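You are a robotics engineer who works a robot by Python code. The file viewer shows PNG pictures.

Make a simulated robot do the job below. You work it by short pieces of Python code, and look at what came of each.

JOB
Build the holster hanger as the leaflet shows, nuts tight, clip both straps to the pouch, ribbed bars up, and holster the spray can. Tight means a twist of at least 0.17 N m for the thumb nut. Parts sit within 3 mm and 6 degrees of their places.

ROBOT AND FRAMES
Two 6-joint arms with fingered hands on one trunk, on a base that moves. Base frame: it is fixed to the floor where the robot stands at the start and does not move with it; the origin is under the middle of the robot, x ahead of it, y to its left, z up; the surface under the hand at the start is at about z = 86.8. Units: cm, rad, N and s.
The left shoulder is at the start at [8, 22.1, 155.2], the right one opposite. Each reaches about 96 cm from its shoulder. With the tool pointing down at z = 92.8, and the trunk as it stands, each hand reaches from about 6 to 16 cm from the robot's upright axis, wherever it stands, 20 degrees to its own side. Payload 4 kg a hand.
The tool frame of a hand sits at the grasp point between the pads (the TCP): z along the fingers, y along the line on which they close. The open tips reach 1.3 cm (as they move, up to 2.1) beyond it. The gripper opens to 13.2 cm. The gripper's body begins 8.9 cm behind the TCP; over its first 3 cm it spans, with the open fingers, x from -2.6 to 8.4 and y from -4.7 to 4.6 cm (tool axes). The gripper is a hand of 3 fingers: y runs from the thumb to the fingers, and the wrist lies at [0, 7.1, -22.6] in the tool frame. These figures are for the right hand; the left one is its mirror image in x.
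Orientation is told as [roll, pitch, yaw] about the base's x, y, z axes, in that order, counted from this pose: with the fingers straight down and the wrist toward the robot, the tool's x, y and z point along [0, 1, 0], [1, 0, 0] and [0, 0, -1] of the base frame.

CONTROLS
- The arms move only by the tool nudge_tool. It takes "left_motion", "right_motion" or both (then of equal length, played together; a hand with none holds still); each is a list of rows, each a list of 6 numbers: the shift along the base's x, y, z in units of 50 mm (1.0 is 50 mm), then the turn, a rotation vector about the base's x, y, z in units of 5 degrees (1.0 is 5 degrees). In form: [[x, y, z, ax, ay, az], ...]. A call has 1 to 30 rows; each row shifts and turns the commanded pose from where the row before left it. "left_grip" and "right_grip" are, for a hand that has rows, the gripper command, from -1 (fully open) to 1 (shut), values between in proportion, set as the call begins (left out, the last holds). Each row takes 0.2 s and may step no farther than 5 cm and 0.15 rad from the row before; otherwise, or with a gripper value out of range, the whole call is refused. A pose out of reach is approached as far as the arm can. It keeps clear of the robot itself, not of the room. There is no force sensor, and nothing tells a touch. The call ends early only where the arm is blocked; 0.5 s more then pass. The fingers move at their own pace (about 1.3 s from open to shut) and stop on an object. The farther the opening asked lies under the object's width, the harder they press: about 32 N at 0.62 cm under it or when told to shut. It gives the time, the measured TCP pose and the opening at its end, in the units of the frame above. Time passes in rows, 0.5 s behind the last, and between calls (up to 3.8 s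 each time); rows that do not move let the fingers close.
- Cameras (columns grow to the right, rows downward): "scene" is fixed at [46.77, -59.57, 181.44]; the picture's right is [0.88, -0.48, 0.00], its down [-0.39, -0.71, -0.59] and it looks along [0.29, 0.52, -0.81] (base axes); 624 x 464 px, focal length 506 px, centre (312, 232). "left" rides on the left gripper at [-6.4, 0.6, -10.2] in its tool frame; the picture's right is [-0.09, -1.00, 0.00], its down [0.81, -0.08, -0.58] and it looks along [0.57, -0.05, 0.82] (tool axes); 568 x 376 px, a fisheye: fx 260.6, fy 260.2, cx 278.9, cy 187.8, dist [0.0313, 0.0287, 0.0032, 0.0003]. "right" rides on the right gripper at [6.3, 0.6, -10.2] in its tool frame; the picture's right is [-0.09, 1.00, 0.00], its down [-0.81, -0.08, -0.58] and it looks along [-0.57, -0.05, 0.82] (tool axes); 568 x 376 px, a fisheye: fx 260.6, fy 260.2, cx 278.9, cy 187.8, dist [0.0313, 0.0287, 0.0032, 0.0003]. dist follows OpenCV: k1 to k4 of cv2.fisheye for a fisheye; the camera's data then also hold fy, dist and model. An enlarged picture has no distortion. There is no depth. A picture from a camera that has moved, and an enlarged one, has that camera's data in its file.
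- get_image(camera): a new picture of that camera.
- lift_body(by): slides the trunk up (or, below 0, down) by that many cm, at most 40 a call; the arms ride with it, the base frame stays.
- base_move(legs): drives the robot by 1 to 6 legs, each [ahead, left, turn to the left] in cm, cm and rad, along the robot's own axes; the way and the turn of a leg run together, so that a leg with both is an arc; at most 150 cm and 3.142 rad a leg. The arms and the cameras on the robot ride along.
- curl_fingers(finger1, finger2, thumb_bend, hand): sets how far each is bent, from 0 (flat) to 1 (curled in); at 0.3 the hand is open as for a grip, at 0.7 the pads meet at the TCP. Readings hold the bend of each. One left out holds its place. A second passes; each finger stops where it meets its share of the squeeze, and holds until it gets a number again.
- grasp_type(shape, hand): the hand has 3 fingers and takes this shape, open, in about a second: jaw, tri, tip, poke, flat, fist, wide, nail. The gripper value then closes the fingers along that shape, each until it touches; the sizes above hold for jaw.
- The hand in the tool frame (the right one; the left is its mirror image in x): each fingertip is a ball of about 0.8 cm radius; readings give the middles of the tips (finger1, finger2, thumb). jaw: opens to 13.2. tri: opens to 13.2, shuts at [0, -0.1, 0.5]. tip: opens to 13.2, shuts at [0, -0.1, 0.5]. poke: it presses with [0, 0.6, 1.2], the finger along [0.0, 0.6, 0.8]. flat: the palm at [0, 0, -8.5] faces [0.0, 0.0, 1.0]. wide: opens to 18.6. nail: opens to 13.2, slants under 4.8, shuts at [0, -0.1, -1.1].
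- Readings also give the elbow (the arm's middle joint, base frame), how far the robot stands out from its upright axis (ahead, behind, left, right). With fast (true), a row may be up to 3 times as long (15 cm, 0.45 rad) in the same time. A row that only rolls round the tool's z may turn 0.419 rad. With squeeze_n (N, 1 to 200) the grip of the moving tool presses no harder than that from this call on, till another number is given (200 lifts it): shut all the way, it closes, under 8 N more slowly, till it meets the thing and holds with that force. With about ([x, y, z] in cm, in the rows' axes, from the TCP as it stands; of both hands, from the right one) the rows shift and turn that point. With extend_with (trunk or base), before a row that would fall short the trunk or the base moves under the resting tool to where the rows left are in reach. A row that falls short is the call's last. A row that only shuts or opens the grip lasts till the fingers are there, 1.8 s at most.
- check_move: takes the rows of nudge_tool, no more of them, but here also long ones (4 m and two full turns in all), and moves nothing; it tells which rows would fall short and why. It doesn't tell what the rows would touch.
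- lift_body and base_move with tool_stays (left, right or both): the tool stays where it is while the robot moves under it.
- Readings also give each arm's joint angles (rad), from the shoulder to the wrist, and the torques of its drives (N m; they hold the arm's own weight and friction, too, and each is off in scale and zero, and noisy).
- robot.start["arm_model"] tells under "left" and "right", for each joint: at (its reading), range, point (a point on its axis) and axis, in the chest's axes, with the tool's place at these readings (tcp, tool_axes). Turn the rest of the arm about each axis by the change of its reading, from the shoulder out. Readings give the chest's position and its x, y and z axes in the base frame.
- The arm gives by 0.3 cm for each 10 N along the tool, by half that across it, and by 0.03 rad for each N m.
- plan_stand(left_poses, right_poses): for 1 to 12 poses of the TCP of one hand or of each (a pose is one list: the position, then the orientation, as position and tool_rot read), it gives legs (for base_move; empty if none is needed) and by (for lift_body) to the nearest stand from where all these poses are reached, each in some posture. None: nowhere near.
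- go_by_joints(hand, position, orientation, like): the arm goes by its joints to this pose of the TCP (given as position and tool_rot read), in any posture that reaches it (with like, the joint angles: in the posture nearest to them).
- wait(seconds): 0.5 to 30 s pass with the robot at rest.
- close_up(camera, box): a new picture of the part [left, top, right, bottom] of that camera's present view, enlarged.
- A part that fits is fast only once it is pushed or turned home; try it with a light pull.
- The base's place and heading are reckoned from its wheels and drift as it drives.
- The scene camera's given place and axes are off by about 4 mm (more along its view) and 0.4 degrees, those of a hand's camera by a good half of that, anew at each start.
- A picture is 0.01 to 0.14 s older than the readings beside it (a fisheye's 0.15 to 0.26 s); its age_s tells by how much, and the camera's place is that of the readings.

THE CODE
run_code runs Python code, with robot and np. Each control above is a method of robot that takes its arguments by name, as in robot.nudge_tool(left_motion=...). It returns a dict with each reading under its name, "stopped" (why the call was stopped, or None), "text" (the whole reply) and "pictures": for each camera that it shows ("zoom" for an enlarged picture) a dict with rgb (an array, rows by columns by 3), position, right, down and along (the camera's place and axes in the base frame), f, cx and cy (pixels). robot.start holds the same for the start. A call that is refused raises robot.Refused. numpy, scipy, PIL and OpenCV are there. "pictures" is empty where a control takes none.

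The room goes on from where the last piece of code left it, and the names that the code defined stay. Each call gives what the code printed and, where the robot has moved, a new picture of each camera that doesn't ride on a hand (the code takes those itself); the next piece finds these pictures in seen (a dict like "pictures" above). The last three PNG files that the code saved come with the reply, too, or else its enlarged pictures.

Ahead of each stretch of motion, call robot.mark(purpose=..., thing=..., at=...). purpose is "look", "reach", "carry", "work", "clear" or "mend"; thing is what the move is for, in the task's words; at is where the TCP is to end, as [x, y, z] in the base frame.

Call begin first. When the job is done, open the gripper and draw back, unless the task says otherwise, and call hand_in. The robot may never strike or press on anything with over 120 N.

Request:
begin()

```text
The code runs in /workdir/runs/start0.
time_s: 0.0
left_position: [72.81, 22.13, 102.14]
left_tool_rot: [0.002, -0.499, 0.0]
left_opening: 13.18
left_shape: jaw
left_bend: [0.3, 0.3, 0.3]
left_fingertips: [[-1.15, 7.33, 0.6], [1.19, 7.43, 0.43], [0.08, -7.51, 0.39]]
left_joint angles: [0.0, 0.639, 0.0, 0.991, 0.0, -1.826, 0.0]
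left_joint torques: [-0.95, 19.88, 1.32, 6.38, 0.12, 0.07, 0.05]
left_elbow: [33.51, 21.82, 127.54]
right_position: [64.2, -22.72, 98.65]
right_tool_rot: [0.002, 0.001, -0.001]
right_opening: 13.18
right_shape: jaw
right_bend: [0.3, 0.3, 0.3]
right_fingertips: [[1.19, 7.38, 0.53], [-1.22, 7.47, 0.52], [0.0, -7.45, 0.4]]
right_joint angles: [0.012, 0.846, 0.0, 0.483, -0.009, -2.025, -0.012]
right_joint torques: [0.76, 20.57, -0.61, 5.75, 0.02, -0.71, -0.24]
right_elbow: [38.39, -22.27, 133.22]
trunk travel left (down, up): [-80.5, 3.5]
robot x, y, heading: [-0.25, 0.12, -0.0]
stands out: [80.7, 29.0, 29.2, 29.3]
chest position: [0.61, 0.06, 155.26]
chest axes: [[1.0, 0.0, -0.0038], [0.0, 1.0, 0.0], [0.0038, 0.0, 1.0]]
at 0 s; pictures: scene
```

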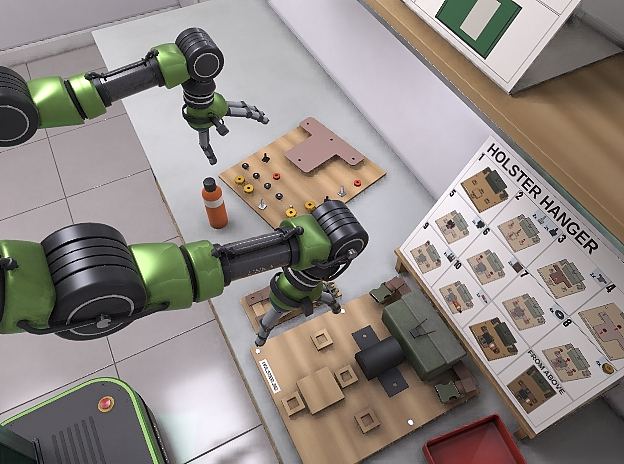

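```python
from PIL import Image
import cv2
print(robot.start.keys())
print(robot.start['text'] if 'text' in robot.start else '')
print(robot.start['arm_model'])
def save(p,name,scale=1):
    im=Image.fromarray(p['rgb'])
    if scale!=1: im=im.resize((int(im.width*scale),int(im.height*scale)),Image.LANCZOS)
    im.save(name)
r=robot.close_up(camera='scene',box=[395,130,624,440]); print(r.keys(), r['pictures'].keys()); p=r['pictures']['zoom']; print({k:v for k,v in p.items() if k!='rgb'},p['rgb'].shape)
save(p,'a.png')
r=robot.get_image(camera='left'); save(r['pictures']['left'],'l.png')
r=robot.get_image(camera='right'); save(r['pictures']['right'],'r.png')
```

```text
dict_keys(['stopped', 'text', 'time_s', 'left_position', 'left_tool_rot', 'left_opening', 'left_shape', 'left_bend', 'left_fingertips', 'left_joint angles', 'left_joint torques', 'left_elbow', 'right_position', 'right_tool_rot', 'right_opening', 'right_shape', 'right_bend', 'right_fingertips', 'right_joint angles', 'right_joint torques', 'right_elbow', 'trunk travel left (down, up)', 'robot x, y, heading', 'stands out', 'chest position', 'chest axes', 'pictures', 'arm_model'])
time_s: 0.0
left_position: [72.81, 22.13, 102.14]
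left_tool_rot: [0.002, -0.499, 0.0]
left_opening: 13.18
left_shape: jaw
left_bend: [0.3, 0.3, 0.3]
left_fingertips: [[-1.15, 7.33, 0.6], [1.19, 7.43, 0.43], [0.08, -7.51, 0.39]]
left_joint angles: [0.0, 0.639, 0.0, 0.991, 0.0, -1.826, 0.0]
left_joint torques: [-0.95, 19.88, 1.32, 6.38, 0.12, 0.07, 0.05]
left_elbow: [33.51, 21.82, 127.54]
right_position: [64.2, -22.72, 98.65]
right_tool_rot: [0.002, 0.001, -0.001]
right_opening: 13.18
right_shape: jaw
right_bend: [0.3, 0.3, 0.3]
right_fingertips: [[1.19, 7.38, 0.53], [-1.22, 7.47, 0.52], [0.0, -7.45, 0.4]]
right_joint angles: [0.012, 0.846, 0.0, 0.483, -0.009, -2.025, -0.012]
right_joint torques: [0.76, 20.57, -0.61, 5.75, 0.02, -0.71, -0.24]
right_elbow: [38.39, -22.27, 133.22]
trunk travel left (down, up): [-80.5, 3.5]
robot x, y, heading: [-0.25, 0.12, -0.0]
stands out: [80.7, 29.0, 29.2, 29.3]
chest position: [0.61, 0.06, 155.26]
chest axes: [[1.0, 0.0, -0.0038], [0.0, 1.0, 0.0], [0.0038, 0.0, 1.0]]
{'left': {'at': [0.0, 0.63897, 0.0, 0.99082, 0.0, -1.82509, 0.00035], 'range': [[-1.8675, 1.8675], [-1.15192, 2.16421], [0.0, 0.0], [0.03491, 2.56563], [-2.86234, 2.86234], [-2.00713, 2.00713], [-3.00197, 3.00197]], 'point': [[7.37, 22.09, 10.4], [7.41, 22.09, 0.04], [14.15, 22.09, -8.96], [32.93, 22.09, -27.7], [44.09, 22.09, -30.8], [67.3, 22.09, -29.34], [65.96, 22.09, -36.21]], 'axis': [[-0.0038, 0.0, 1.0], [0.0, -1.0, 0.0], [0.0, 0.0, 0.0], [0.0, -1.0, 0.0], [-0.998, -0.0001, -0.0627], [0.0, -1.0, 0.0], [0.1904, 0.0001, 0.9817]], 'slides': [False, False, False, False, False, False, False], 'tcp': [72.06, 22.09, -52.5], 'tool_axes': [[-0.0004, 1.0, 0.0], [0.8744, 0.0003, 0.4851], [0.4851, 0.0002, -0.8744]]}, 'right': {'at': [0.01152, 0.84631, 0.0, 0.48346, -0.0082, -2.02545, -0.01239], 'range': [[-1.8675, 1.8675], [-1.15192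, 2.16421], [0.0, 0.0], [0.03491, 2.56563], [-2.86234, 2.86234], [-2.00713, 2.00713], [-3.00197, 3.00197]], 'point': [[7.37, -22.08, 10.4], [7.41, -22.08, 0.04], [15.86, -22.18, -7.38], [38.09, -22.43, -21.85], [47.83, -22.54, -28.11], [70.43, -22.8, -33.58], [65.97, -22.8, -38.97]], 'axis': [[0.0038, 0.0, -1.0], [-0.0114, -0.9999, 0.0], [0.0, 0.0, 0.0], [-0.0114, -0.9999, 0.0], [0.9719, -0.0111, -0.2351], [-0.0095, -0.9999, 0.0079], [-0.6381, 0.0, -0.7699]], 'slides': [False, False, False, False, False, False, False], 'tcp': [63.5, -22.8, -56.19], 'tool_axes': [[0.0, 1.0, 0.0], [1.0, 0.0, 0.0061], [0.0061, 0.0, -1.0]]}}
dict_keys(['stopped', 'text', '1.50 times; it has an f, cx and cy of its own', 'pictures']) dict_keys(['zoom'])
{'position': array([ 46.77, -59.57, 181.44]), 'right': array([ 0.8751, -0.4839,  0.    ]), 'down': array([-0.3905, -0.7062, -0.5905]), 'along': array([ 0.2858,  0.5168, -0.807 ]), 'f': 757.1, 'cx': 157.0, 'cy': 152.7, 'age_s': 0.029} (464, 624, 3)
at 0 s; pictures: a.png, l.png, r.png
```

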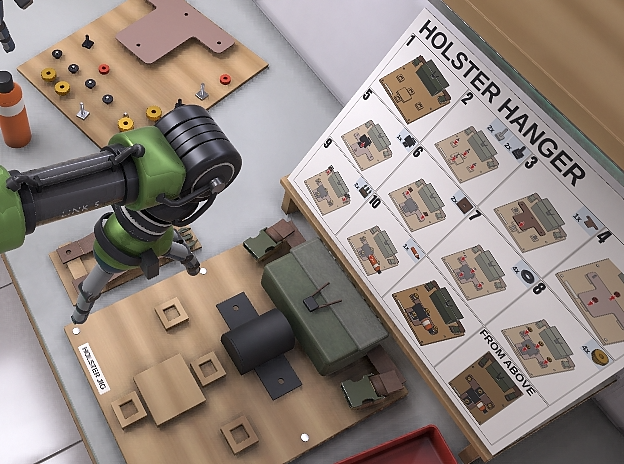

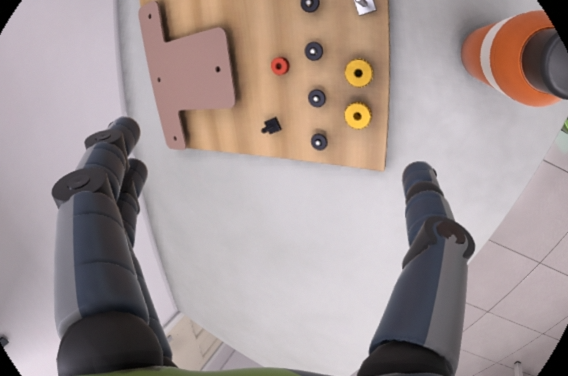

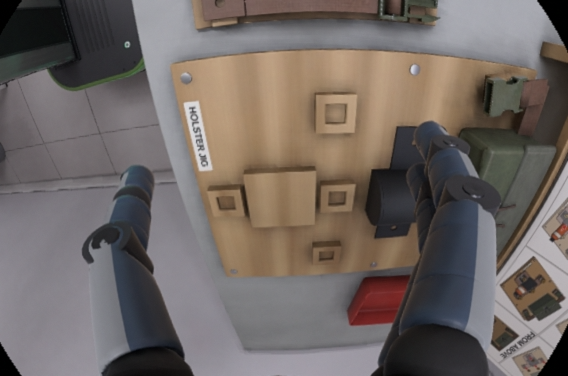

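```python
def zoom(cam,box,name=None,scale=1):
    r=robot.close_up(camera=cam,box=[float(b) for b in box]); p=r['pictures']['zoom']
    if name: save(p,name,scale)
    return p
def zc(cam,u,v,w,name=None,scale=1):
    asp=464/624 if cam=='scene' else 376/568
    return zoom(cam,[u-w/2,v-w*asp/2,u+w/2,v+w*asp/2],name,scale)
zc('scene',490,188,104,'a.png',1.5)
zc('scene',532,232,104,'b.png',1.5)
zc('scene',570,278,104,'c.png',1.5)
```

```text
at 0 s; pictures: a.png, b.png, c.png
```

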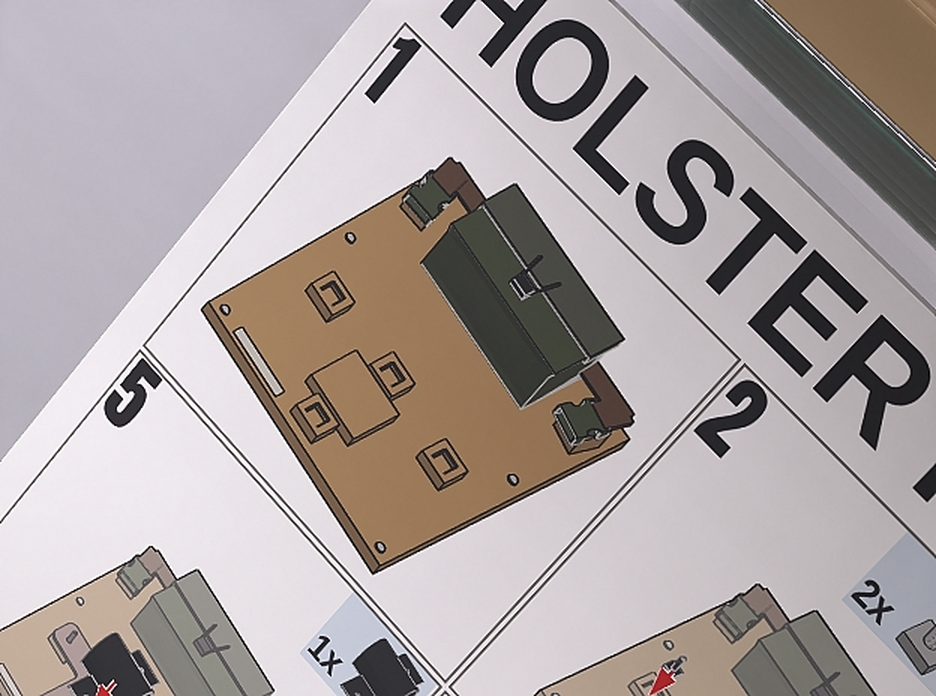

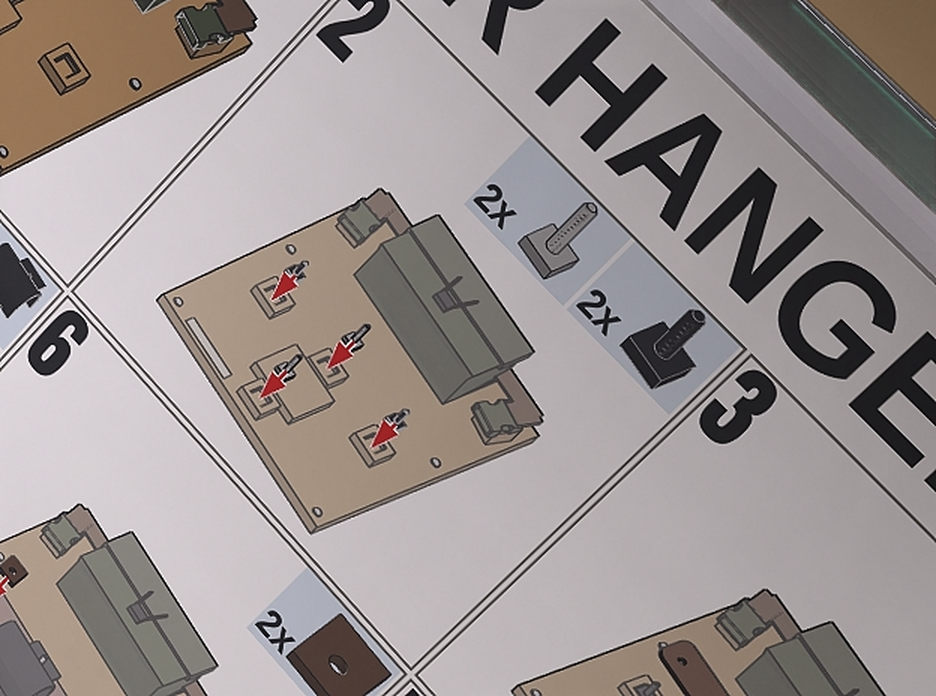

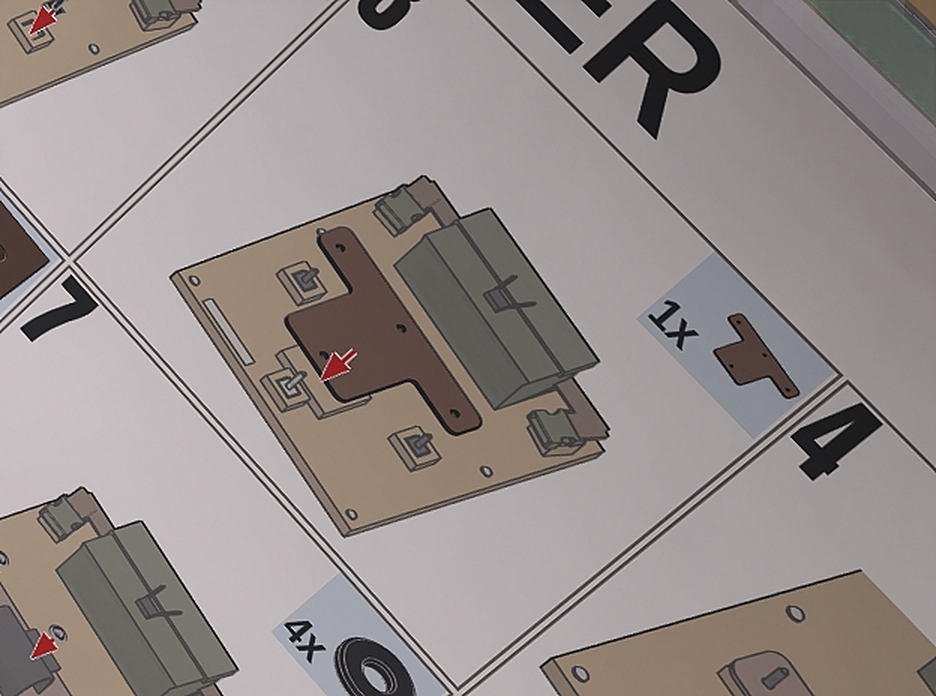

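```python
zc('scene',580,325,88,'a.png',1.5)
zc('scene',458,230,104,'b.png',1.5)
zc('scene',495,268,104,'c.png',1.5)
```

```text
at 0 s; pictures: a.png, b.png, c.png
```

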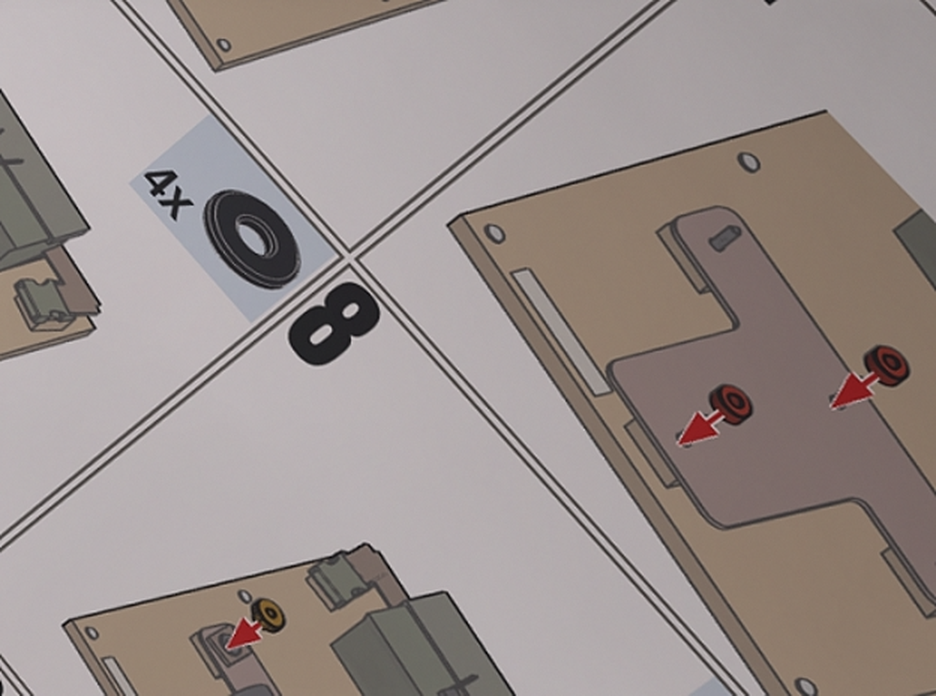

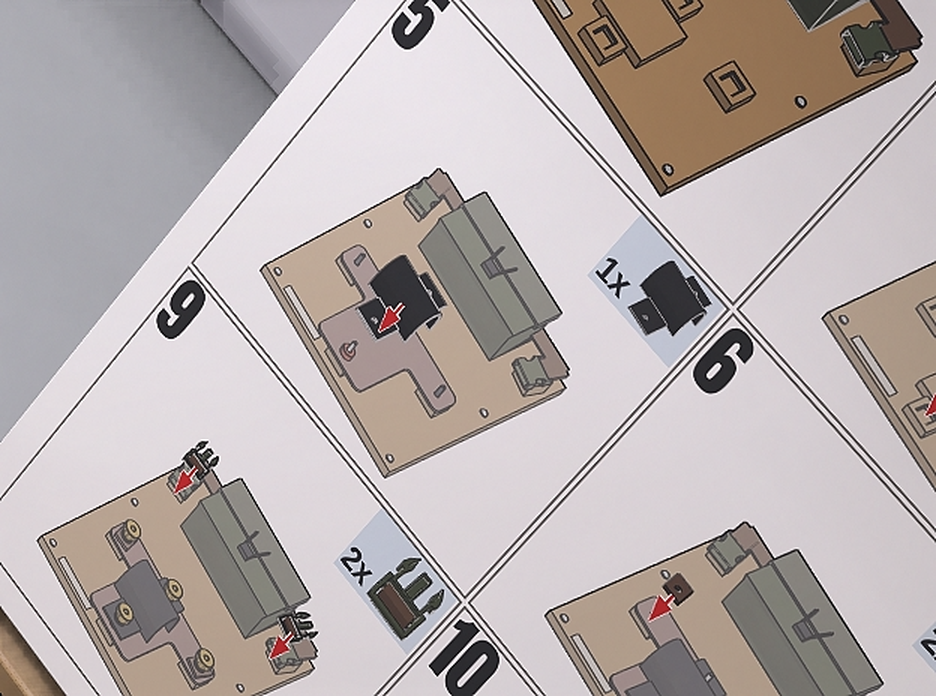

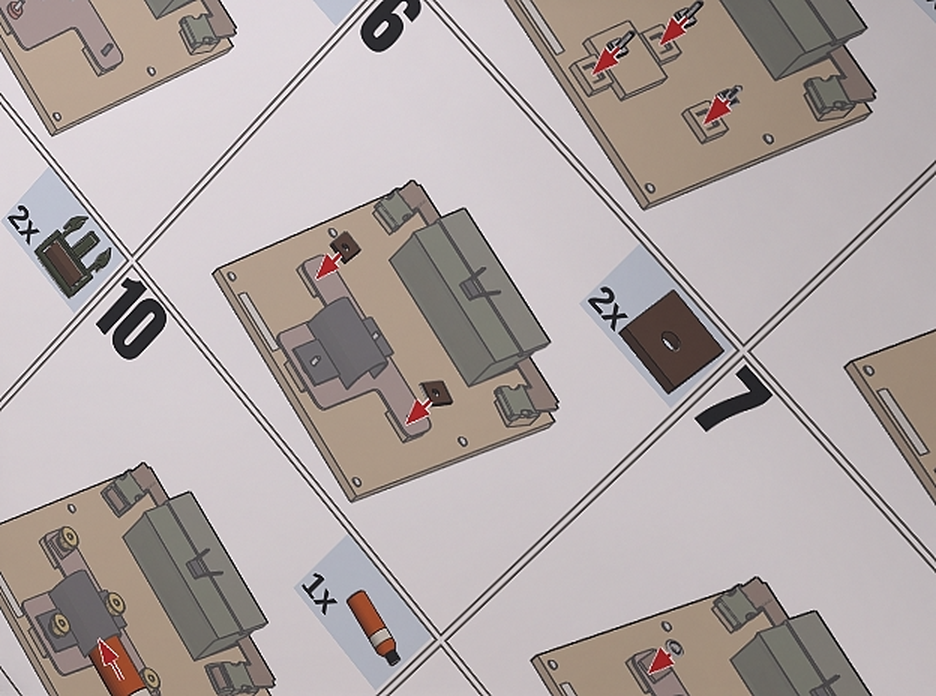

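```python
zc('scene',532,313,104,'a.png',1.5)
zc('scene',572,362,104,'b.png',1.5)
zc('scene',435,260,104,'c.png',1.5)
```

```text
at 0 s; pictures: a.png, b.png, c.png
```

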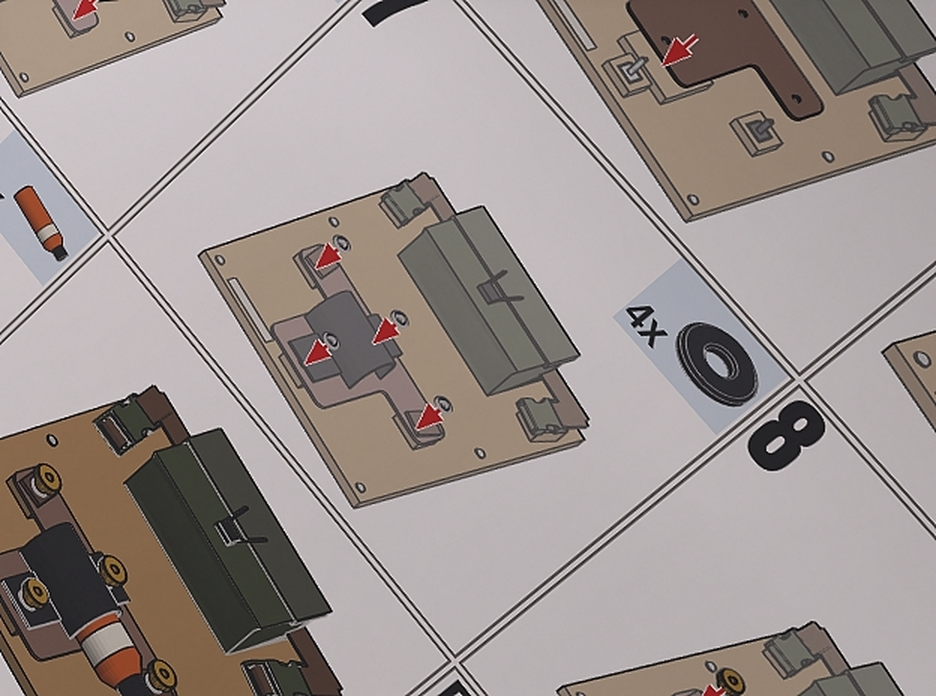

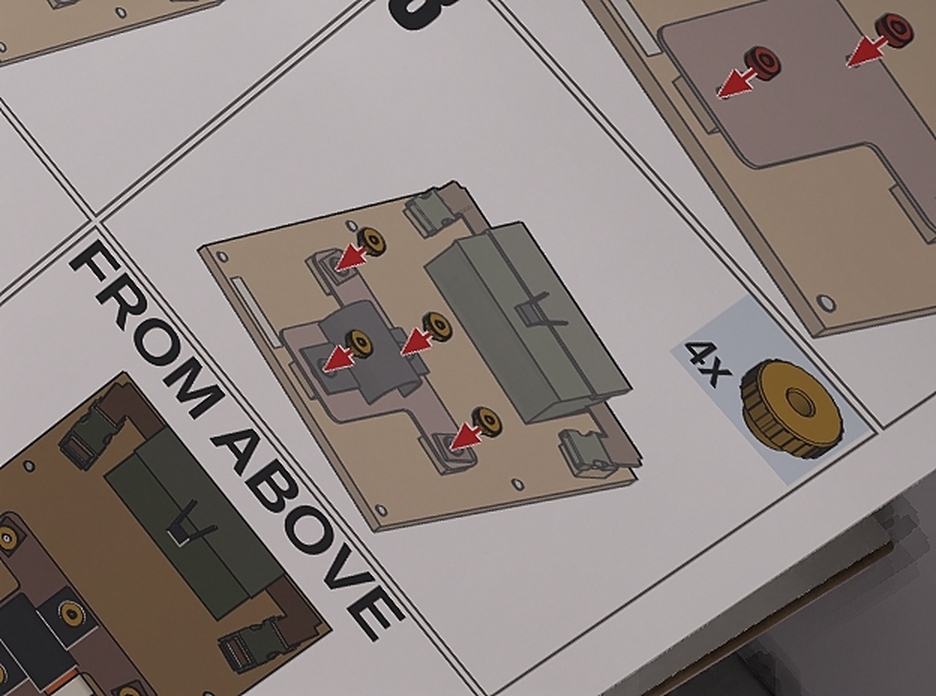

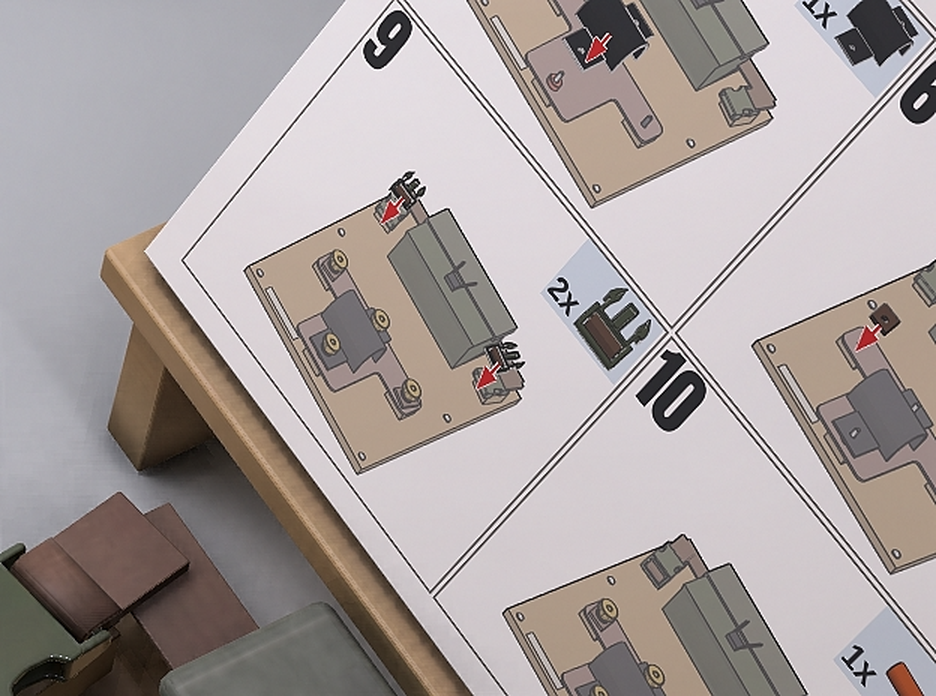

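```python
zc('scene',462,297,104,'a.png',1.5)
zc('scene',495,340,104,'b.png',1.5)
zc('scene',533,385,104,'c.png',1.5)
```

```text
at 0 s; pictures: a.png, b.png, c.png
```

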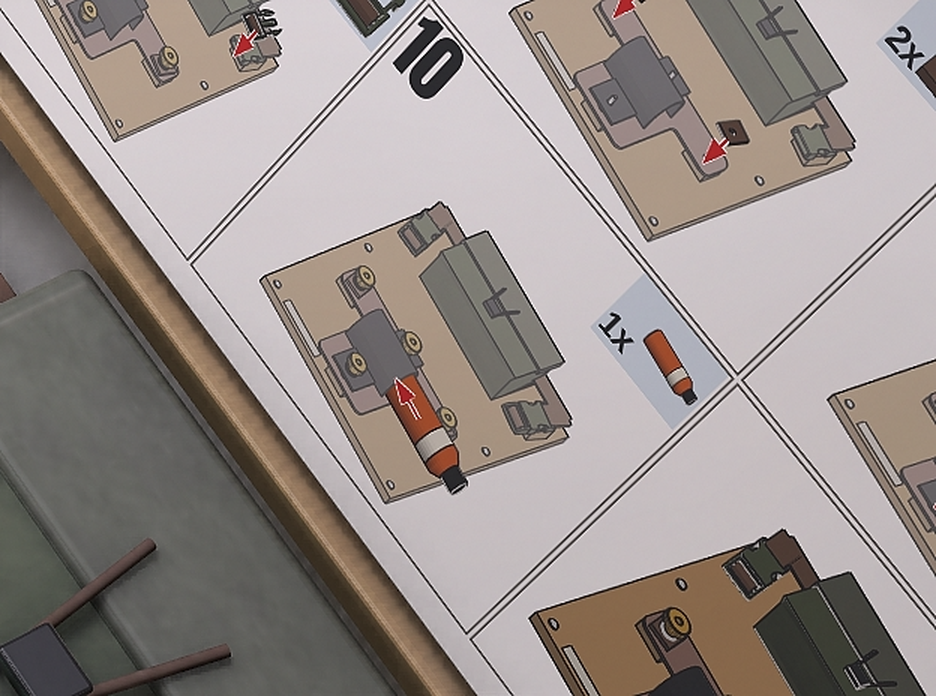

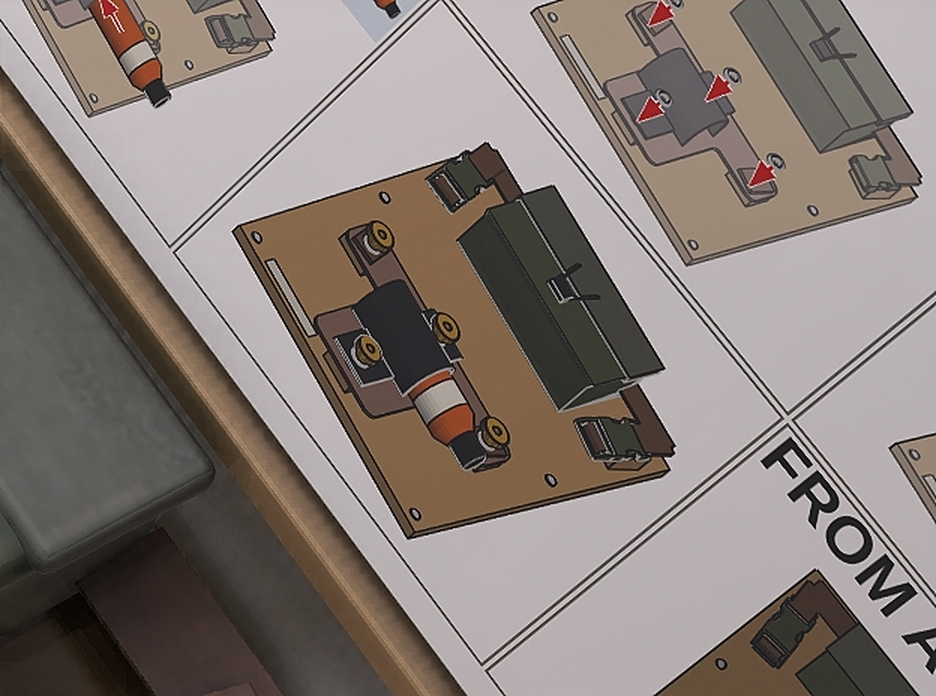

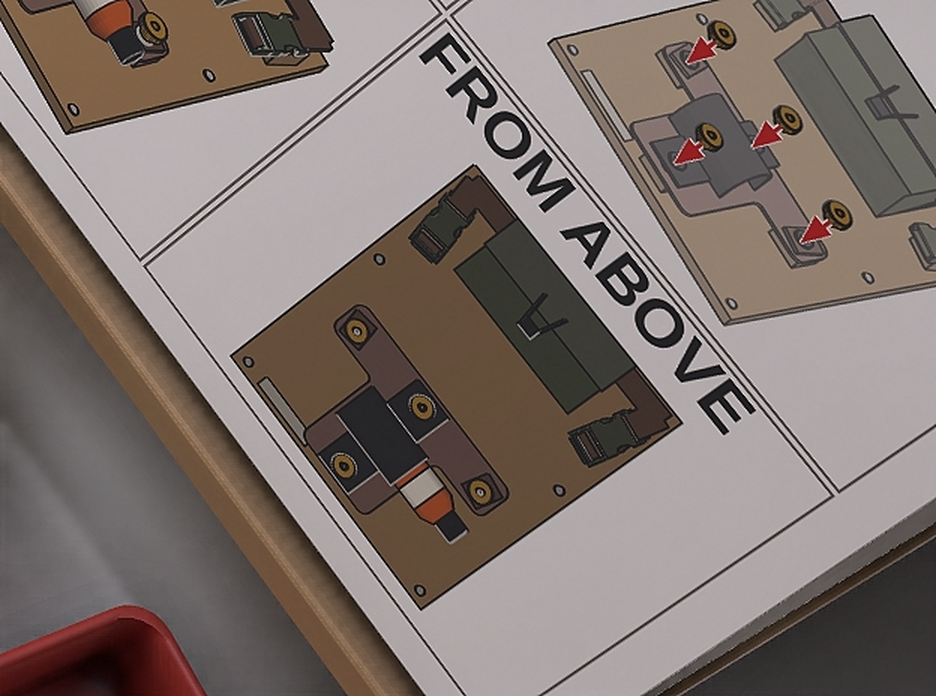

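```python
zc('scene',262,185,104,'a.png',1.5)
zc('scene',335,165,124,'b.png',1.5)
zc('scene',290,300,124,'c.png',1.5)
```

```text
at 0 s; pictures: a.png, b.png, c.png
```

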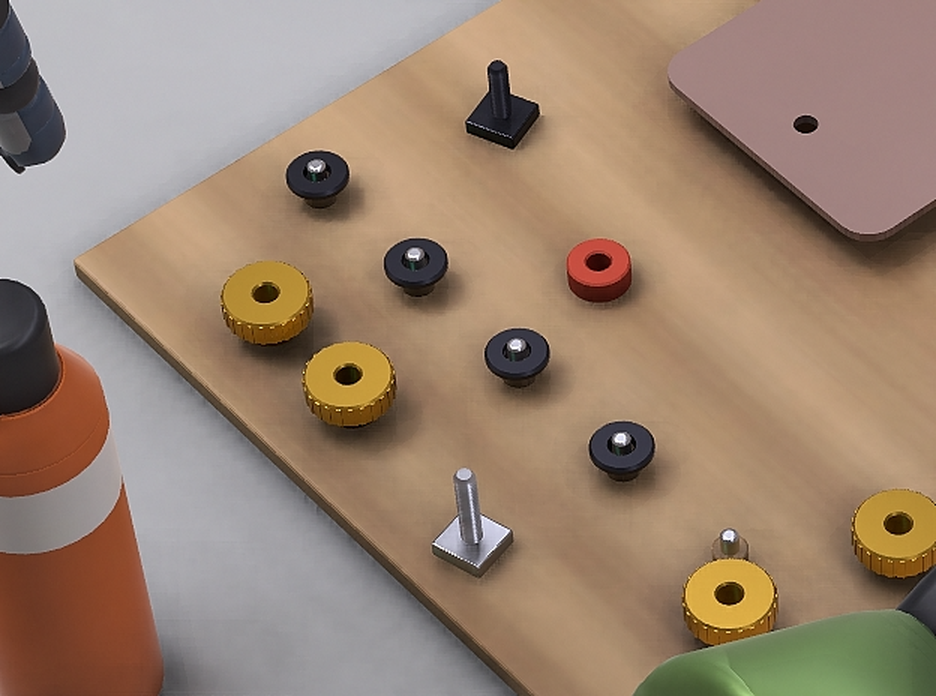

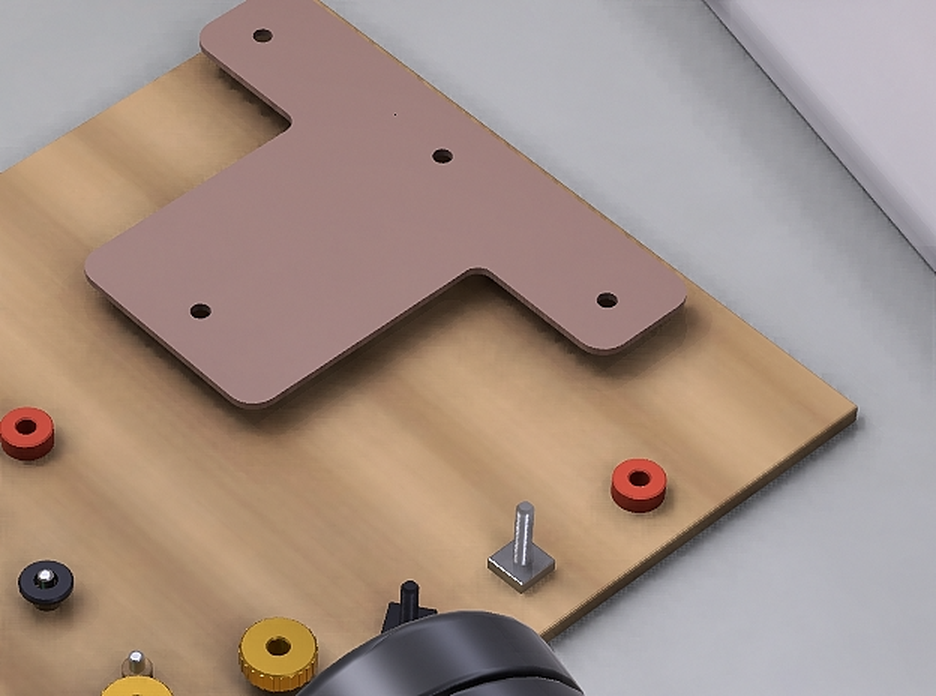

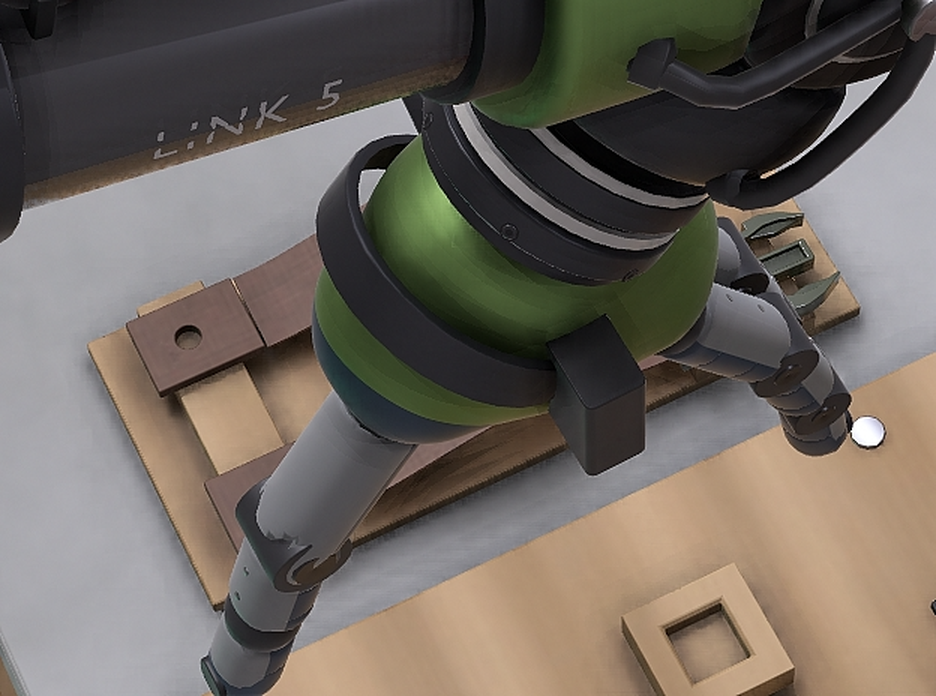

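```python
zc('scene',330,385,150,'a.png',1.5)
zc('scene',390,350,124,'b.png',1.5)
zc('scene',450,390,104,'c.png',1.5)
```

```text
at 0 s; pictures: a.png, b.png, c.png
```

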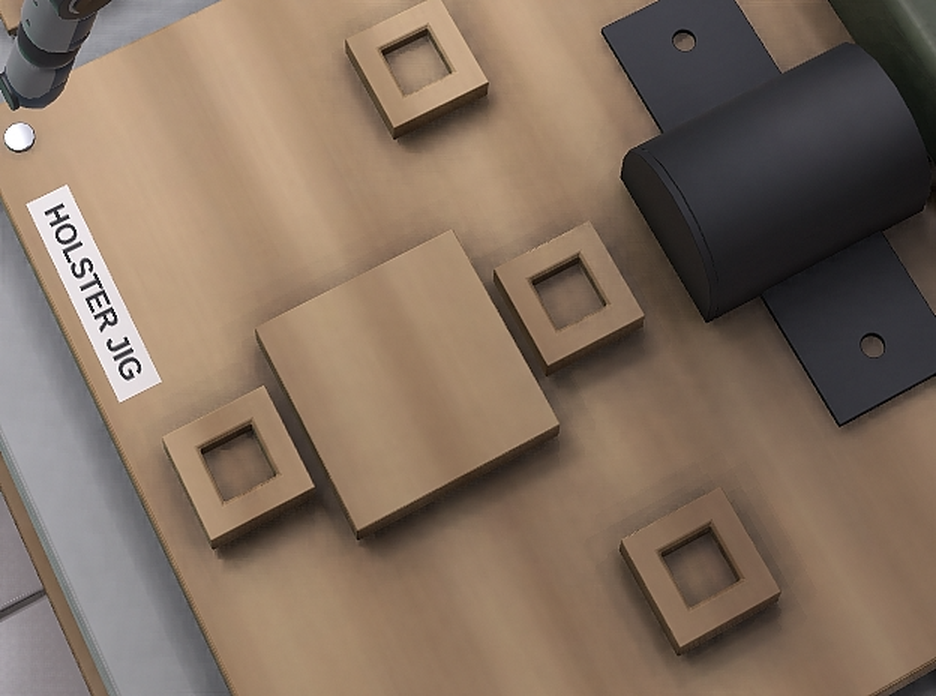

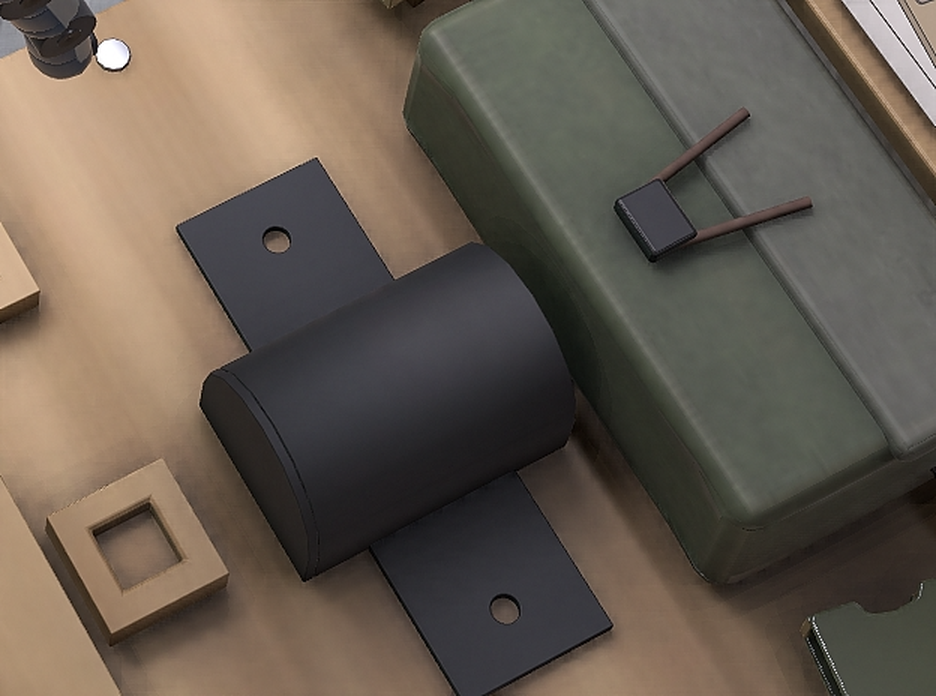

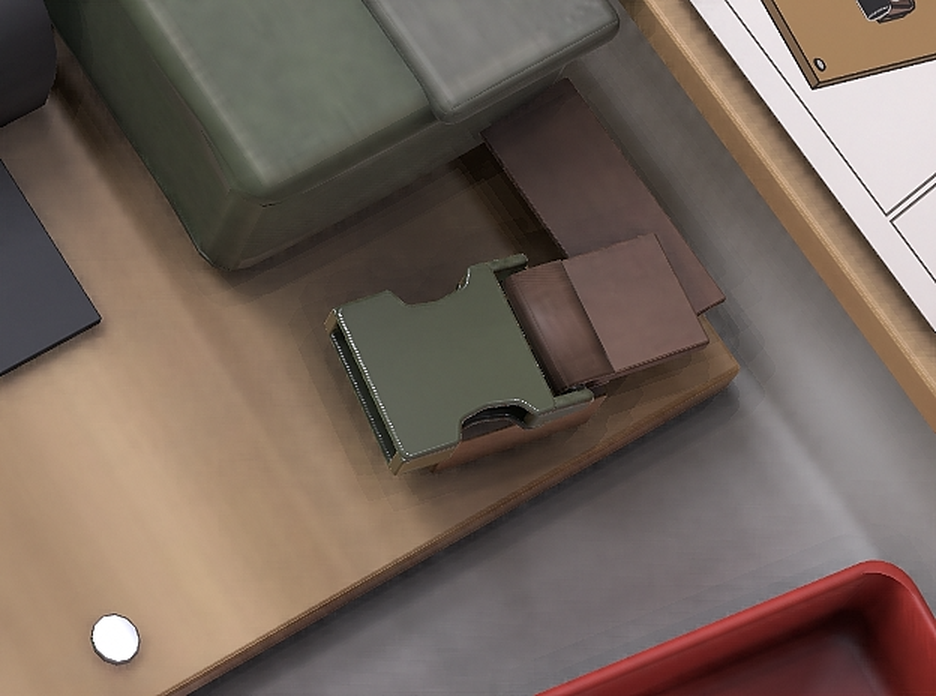

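```python
zoom('right',[180,0,460,150],'a.png',1.5)
zoom('left',[230,0,420,170],'b.png',1.5)
zoom('right',[420,30,568,180],'c.png',1.5)
```

```text
at 0 s; pictures: a.png, b.png, c.png
```

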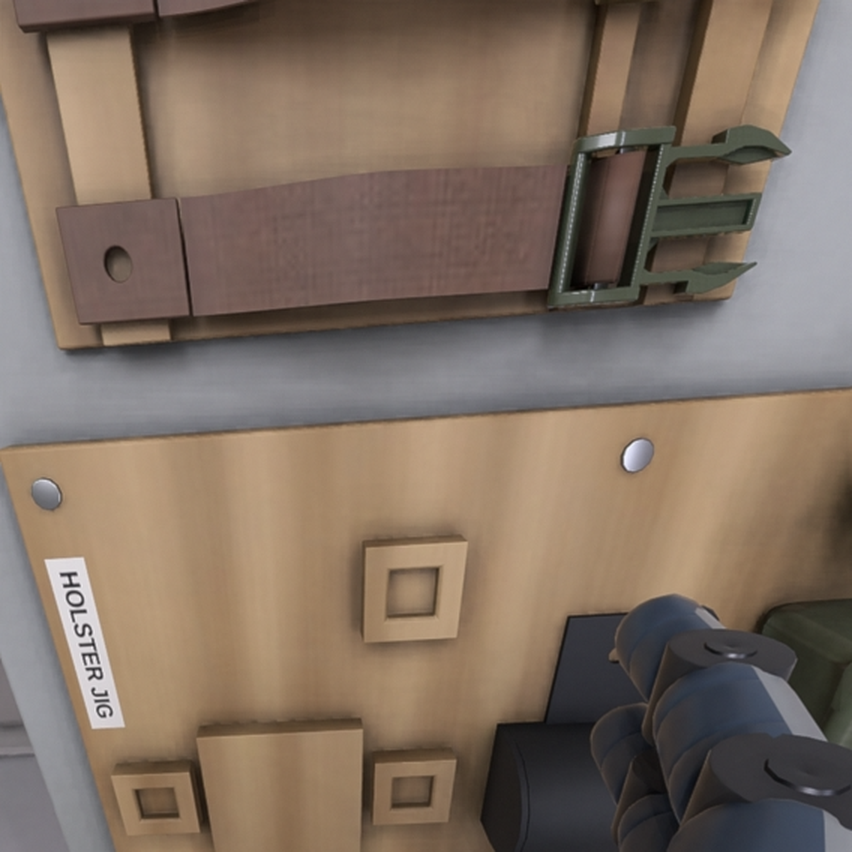

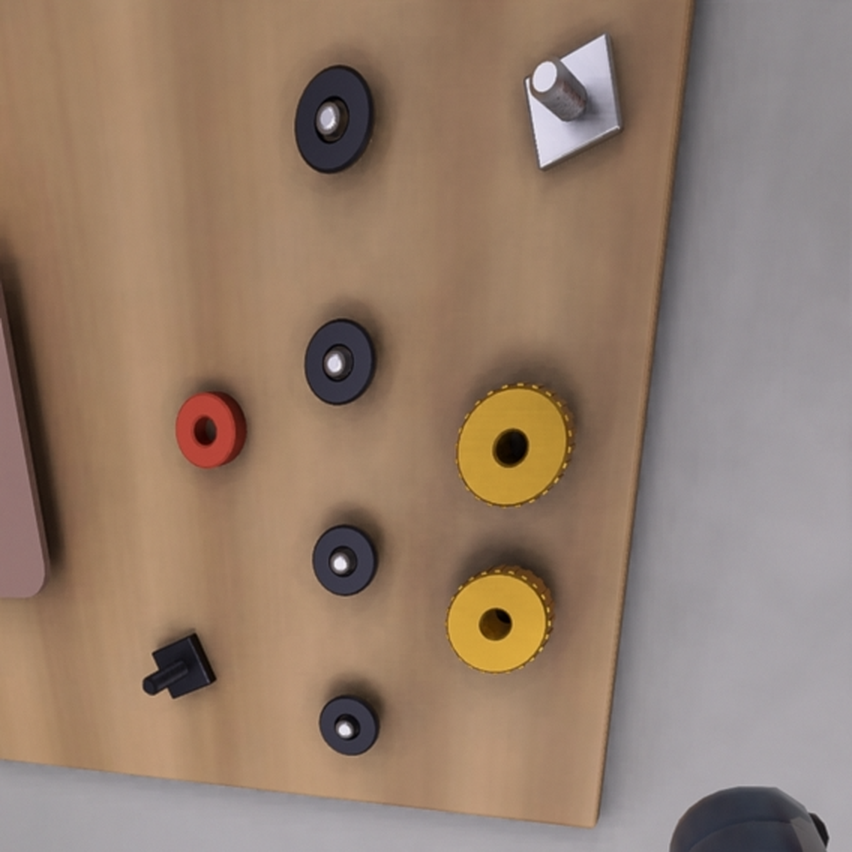

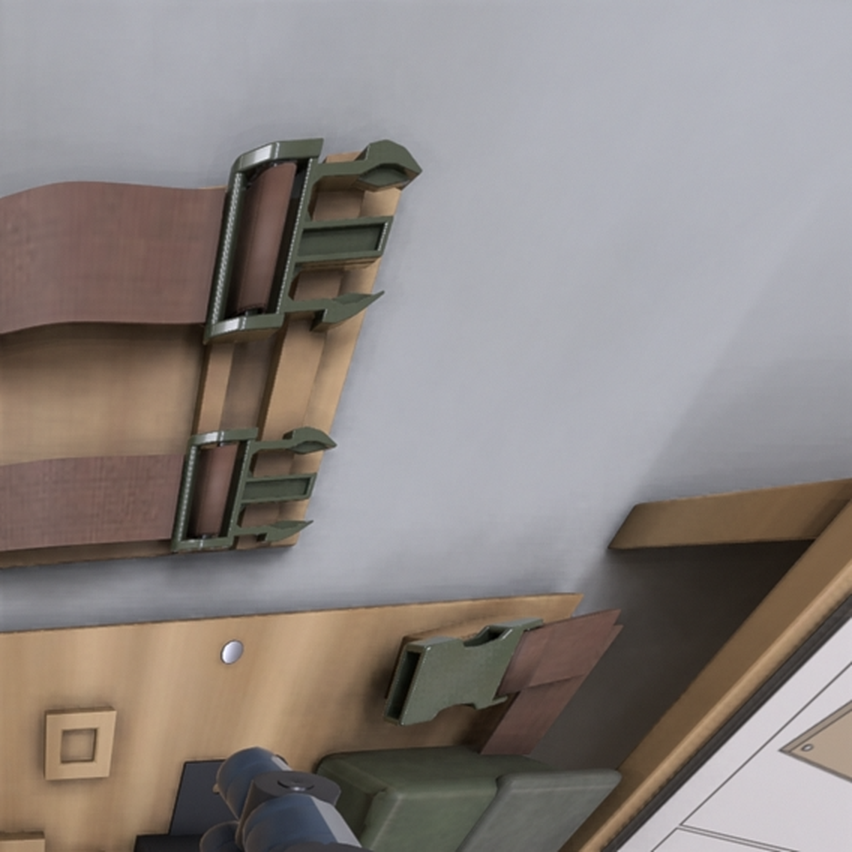

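```python
import numpy as np, pickle, os
from scipy.spatial.transform import Rotation as Rot
from scipy.optimize import least_squares
np.set_printoptions(precision=3,suppress=True,linewidth=160)
R0=np.array([[0,1,0],[1,0,0],[0,0,-1.]]).T
def rpy2R(rpy): return Rot.from_euler('xyz',rpy).as_matrix()@R0
def R2rpy(R): return Rot.from_matrix(R@R0.T).as_euler('xyz')
def camR(p): return np.array([p['right'],p['down'],p['along']]).T
def ray(p,u,v):
    x=(u-p['cx'])/p['f']; y=(v-p['cy'])/p.get('fy',p['f'])
    if p.get('dist') is not None and np.any(p.get('dist')):
        xy=cv2.fisheye.undistortPoints(np.array([[[x,y]]],float),np.eye(3),np.array(p['dist'],float))[0,0]; x,y=xy
    d=camR(p)@np.array([x,y,1.]); return np.array(p['position'],float),d/np.linalg.norm(d)
def proj(p,X):
    X=np.atleast_2d(X); c=(X-np.array(p['position']))@camR(p)
    x=c[:,0]/c[:,2]; y=c[:,1]/c[:,2]
    if p.get('dist') is not None and np.any(p.get('dist')):
        r=np.hypot(c[:,0],c[:,1]); th=np.arctan2(r,c[:,2]); k=p['dist']
        td=th*(1+k[0]*th**2+k[1]*th**4+k[2]*th**6+k[3]*th**8); x=c[:,0]/np.maximum(r,1e-9)*td; y=c[:,1]/np.maximum(r,1e-9)*td
    return np.c_[x*p['f']+p['cx'],y*p.get('fy',p['f'])+p['cy']]
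def onz(p,u,v,z):
    o,d=ray(p,u,v); return o+d*(z-o[2])/d[2]
def tri(rays):
    A=np.zeros((3,3));b=np.zeros(3)
    for o,d in rays:
        M=np.eye(3)-np.outer(d,d);A+=M;b+=M@o
    X=np.linalg.solve(A,b); return X,[float(np.linalg.norm(np.cross(X-o,d))) for o,d in rays]
r=robot.get_image(camera='right'); pr=r['pictures']['right']; print(r.keys()); print({k:v for k,v in pr.items() if k!='rgb'})
p=zoom('right',[180,0,460,150]); print({k:v for k,v in p.items() if k!='rgb'},p['rgb'].shape)
p=zoom('right',[300,90,360,150]); print({k:v for k,v in p.items() if k!='rgb'},p['rgb'].shape)
ps=robot.get_image(camera='scene')['pictures']['scene']; print({k:v for k,v in ps.items() if k!='rgb'})
p=zc('scene',330,385,104); print({k:v for k,v in p.items() if k!='rgb'})
for u,v in [(322,340),(346,377),(293,404),(367,420),(214,222),(266,159),(276,176),(325,140),(380,295),(445,392)]:
    print(u,v,onz(ps,u,v,87.5))
print(robot.check_move(right_motion=[[0,0,0,0,0,18]])['text'])
```

```text
dict_keys(['stopped', 'text', 'taken', 'pictures'])
{'position': array([ 64.84, -16.43, 108.73]), 'right': array([ 0.996, -0.093, -0.001]), 'down': array([-0.076, -0.815,  0.575]), 'along': array([-0.055, -0.573, -0.818]), 'f': 260.6, 'cx': 278.9, 'cy': 187.8, 'fy': 260.2, 'dist': array([0.031, 0.029, 0.003, 0.   ]), 'model': 'fisheye', 'age_s': 0.192}
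{'position': array([ 64.84, -16.43, 108.73]), 'right': array([ 0.996, -0.093, -0.001]), 'down': array([-0.076, -0.815,  0.575]), 'along': array([-0.055, -0.573, -0.818]), 'f': 394.3, 'cx': 185.1, 'cy': 511.6, 'age_s': 0.192} (568, 568, 3)
{'position': array([ 64.84, -16.43, 108.73]), 'right': array([ 0.996, -0.093, -0.001]), 'down': array([-0.076, -0.815,  0.575]), 'along': array([-0.055, -0.573, -0.818]), 'f': 2118.9, 'cx': -157.7, 'cy': 867.6, 'age_s': 0.192} (568, 568, 3)
{'position': array([ 46.77, -59.57, 181.44]), 'right': array([ 0.875, -0.484,  0.   ]), 'down': array([-0.391, -0.706, -0.591]), 'along': array([ 0.286,  0.517, -0.807]), 'f': 505.8, 'cx': 312.0, 'cy': 232.0, 'age_s': 0.029}
{'position': array([ 46.77, -59.57, 181.44]), 'right': array([ 0.875, -0.484,  0.   ]), 'down': array([-0.391, -0.706, -0.591]), 'along': array([ 0.286,  0.517, -0.807]), 'f': 3032.1, 'cx': 204.1, 'cy': -685.2, 'age_s': 0.029}
322 340 [ 68.891 -23.684  87.5  ]
346 377 [ 69.159 -32.452  87.5  ]
293 404 [ 57.968 -32.088  87.5  ]
367 420 [ 68.351 -41.112  87.5  ]
214 222 [61.412 14.195 87.5  ]
266 159 [80.944 26.685 87.5  ]
276 176 [80.559 20.159 87.5  ]
325 140 [97.704 25.403 87.5  ]
380 295 [ 84.622 -20.76   87.5  ]
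445 392 [ 83.86  -43.863  87.5  ]
every row is in reach
right fingertips at the last pose, as now bent (base frame): [[62.8, -15.4, 98.2], [65.2, -15.4, 98.2], [64.0, -30.3, 98.3]]
at 0 s; pictures: scene, 027_zoom.png, 028_zoom.png, 030_zoom.png
```

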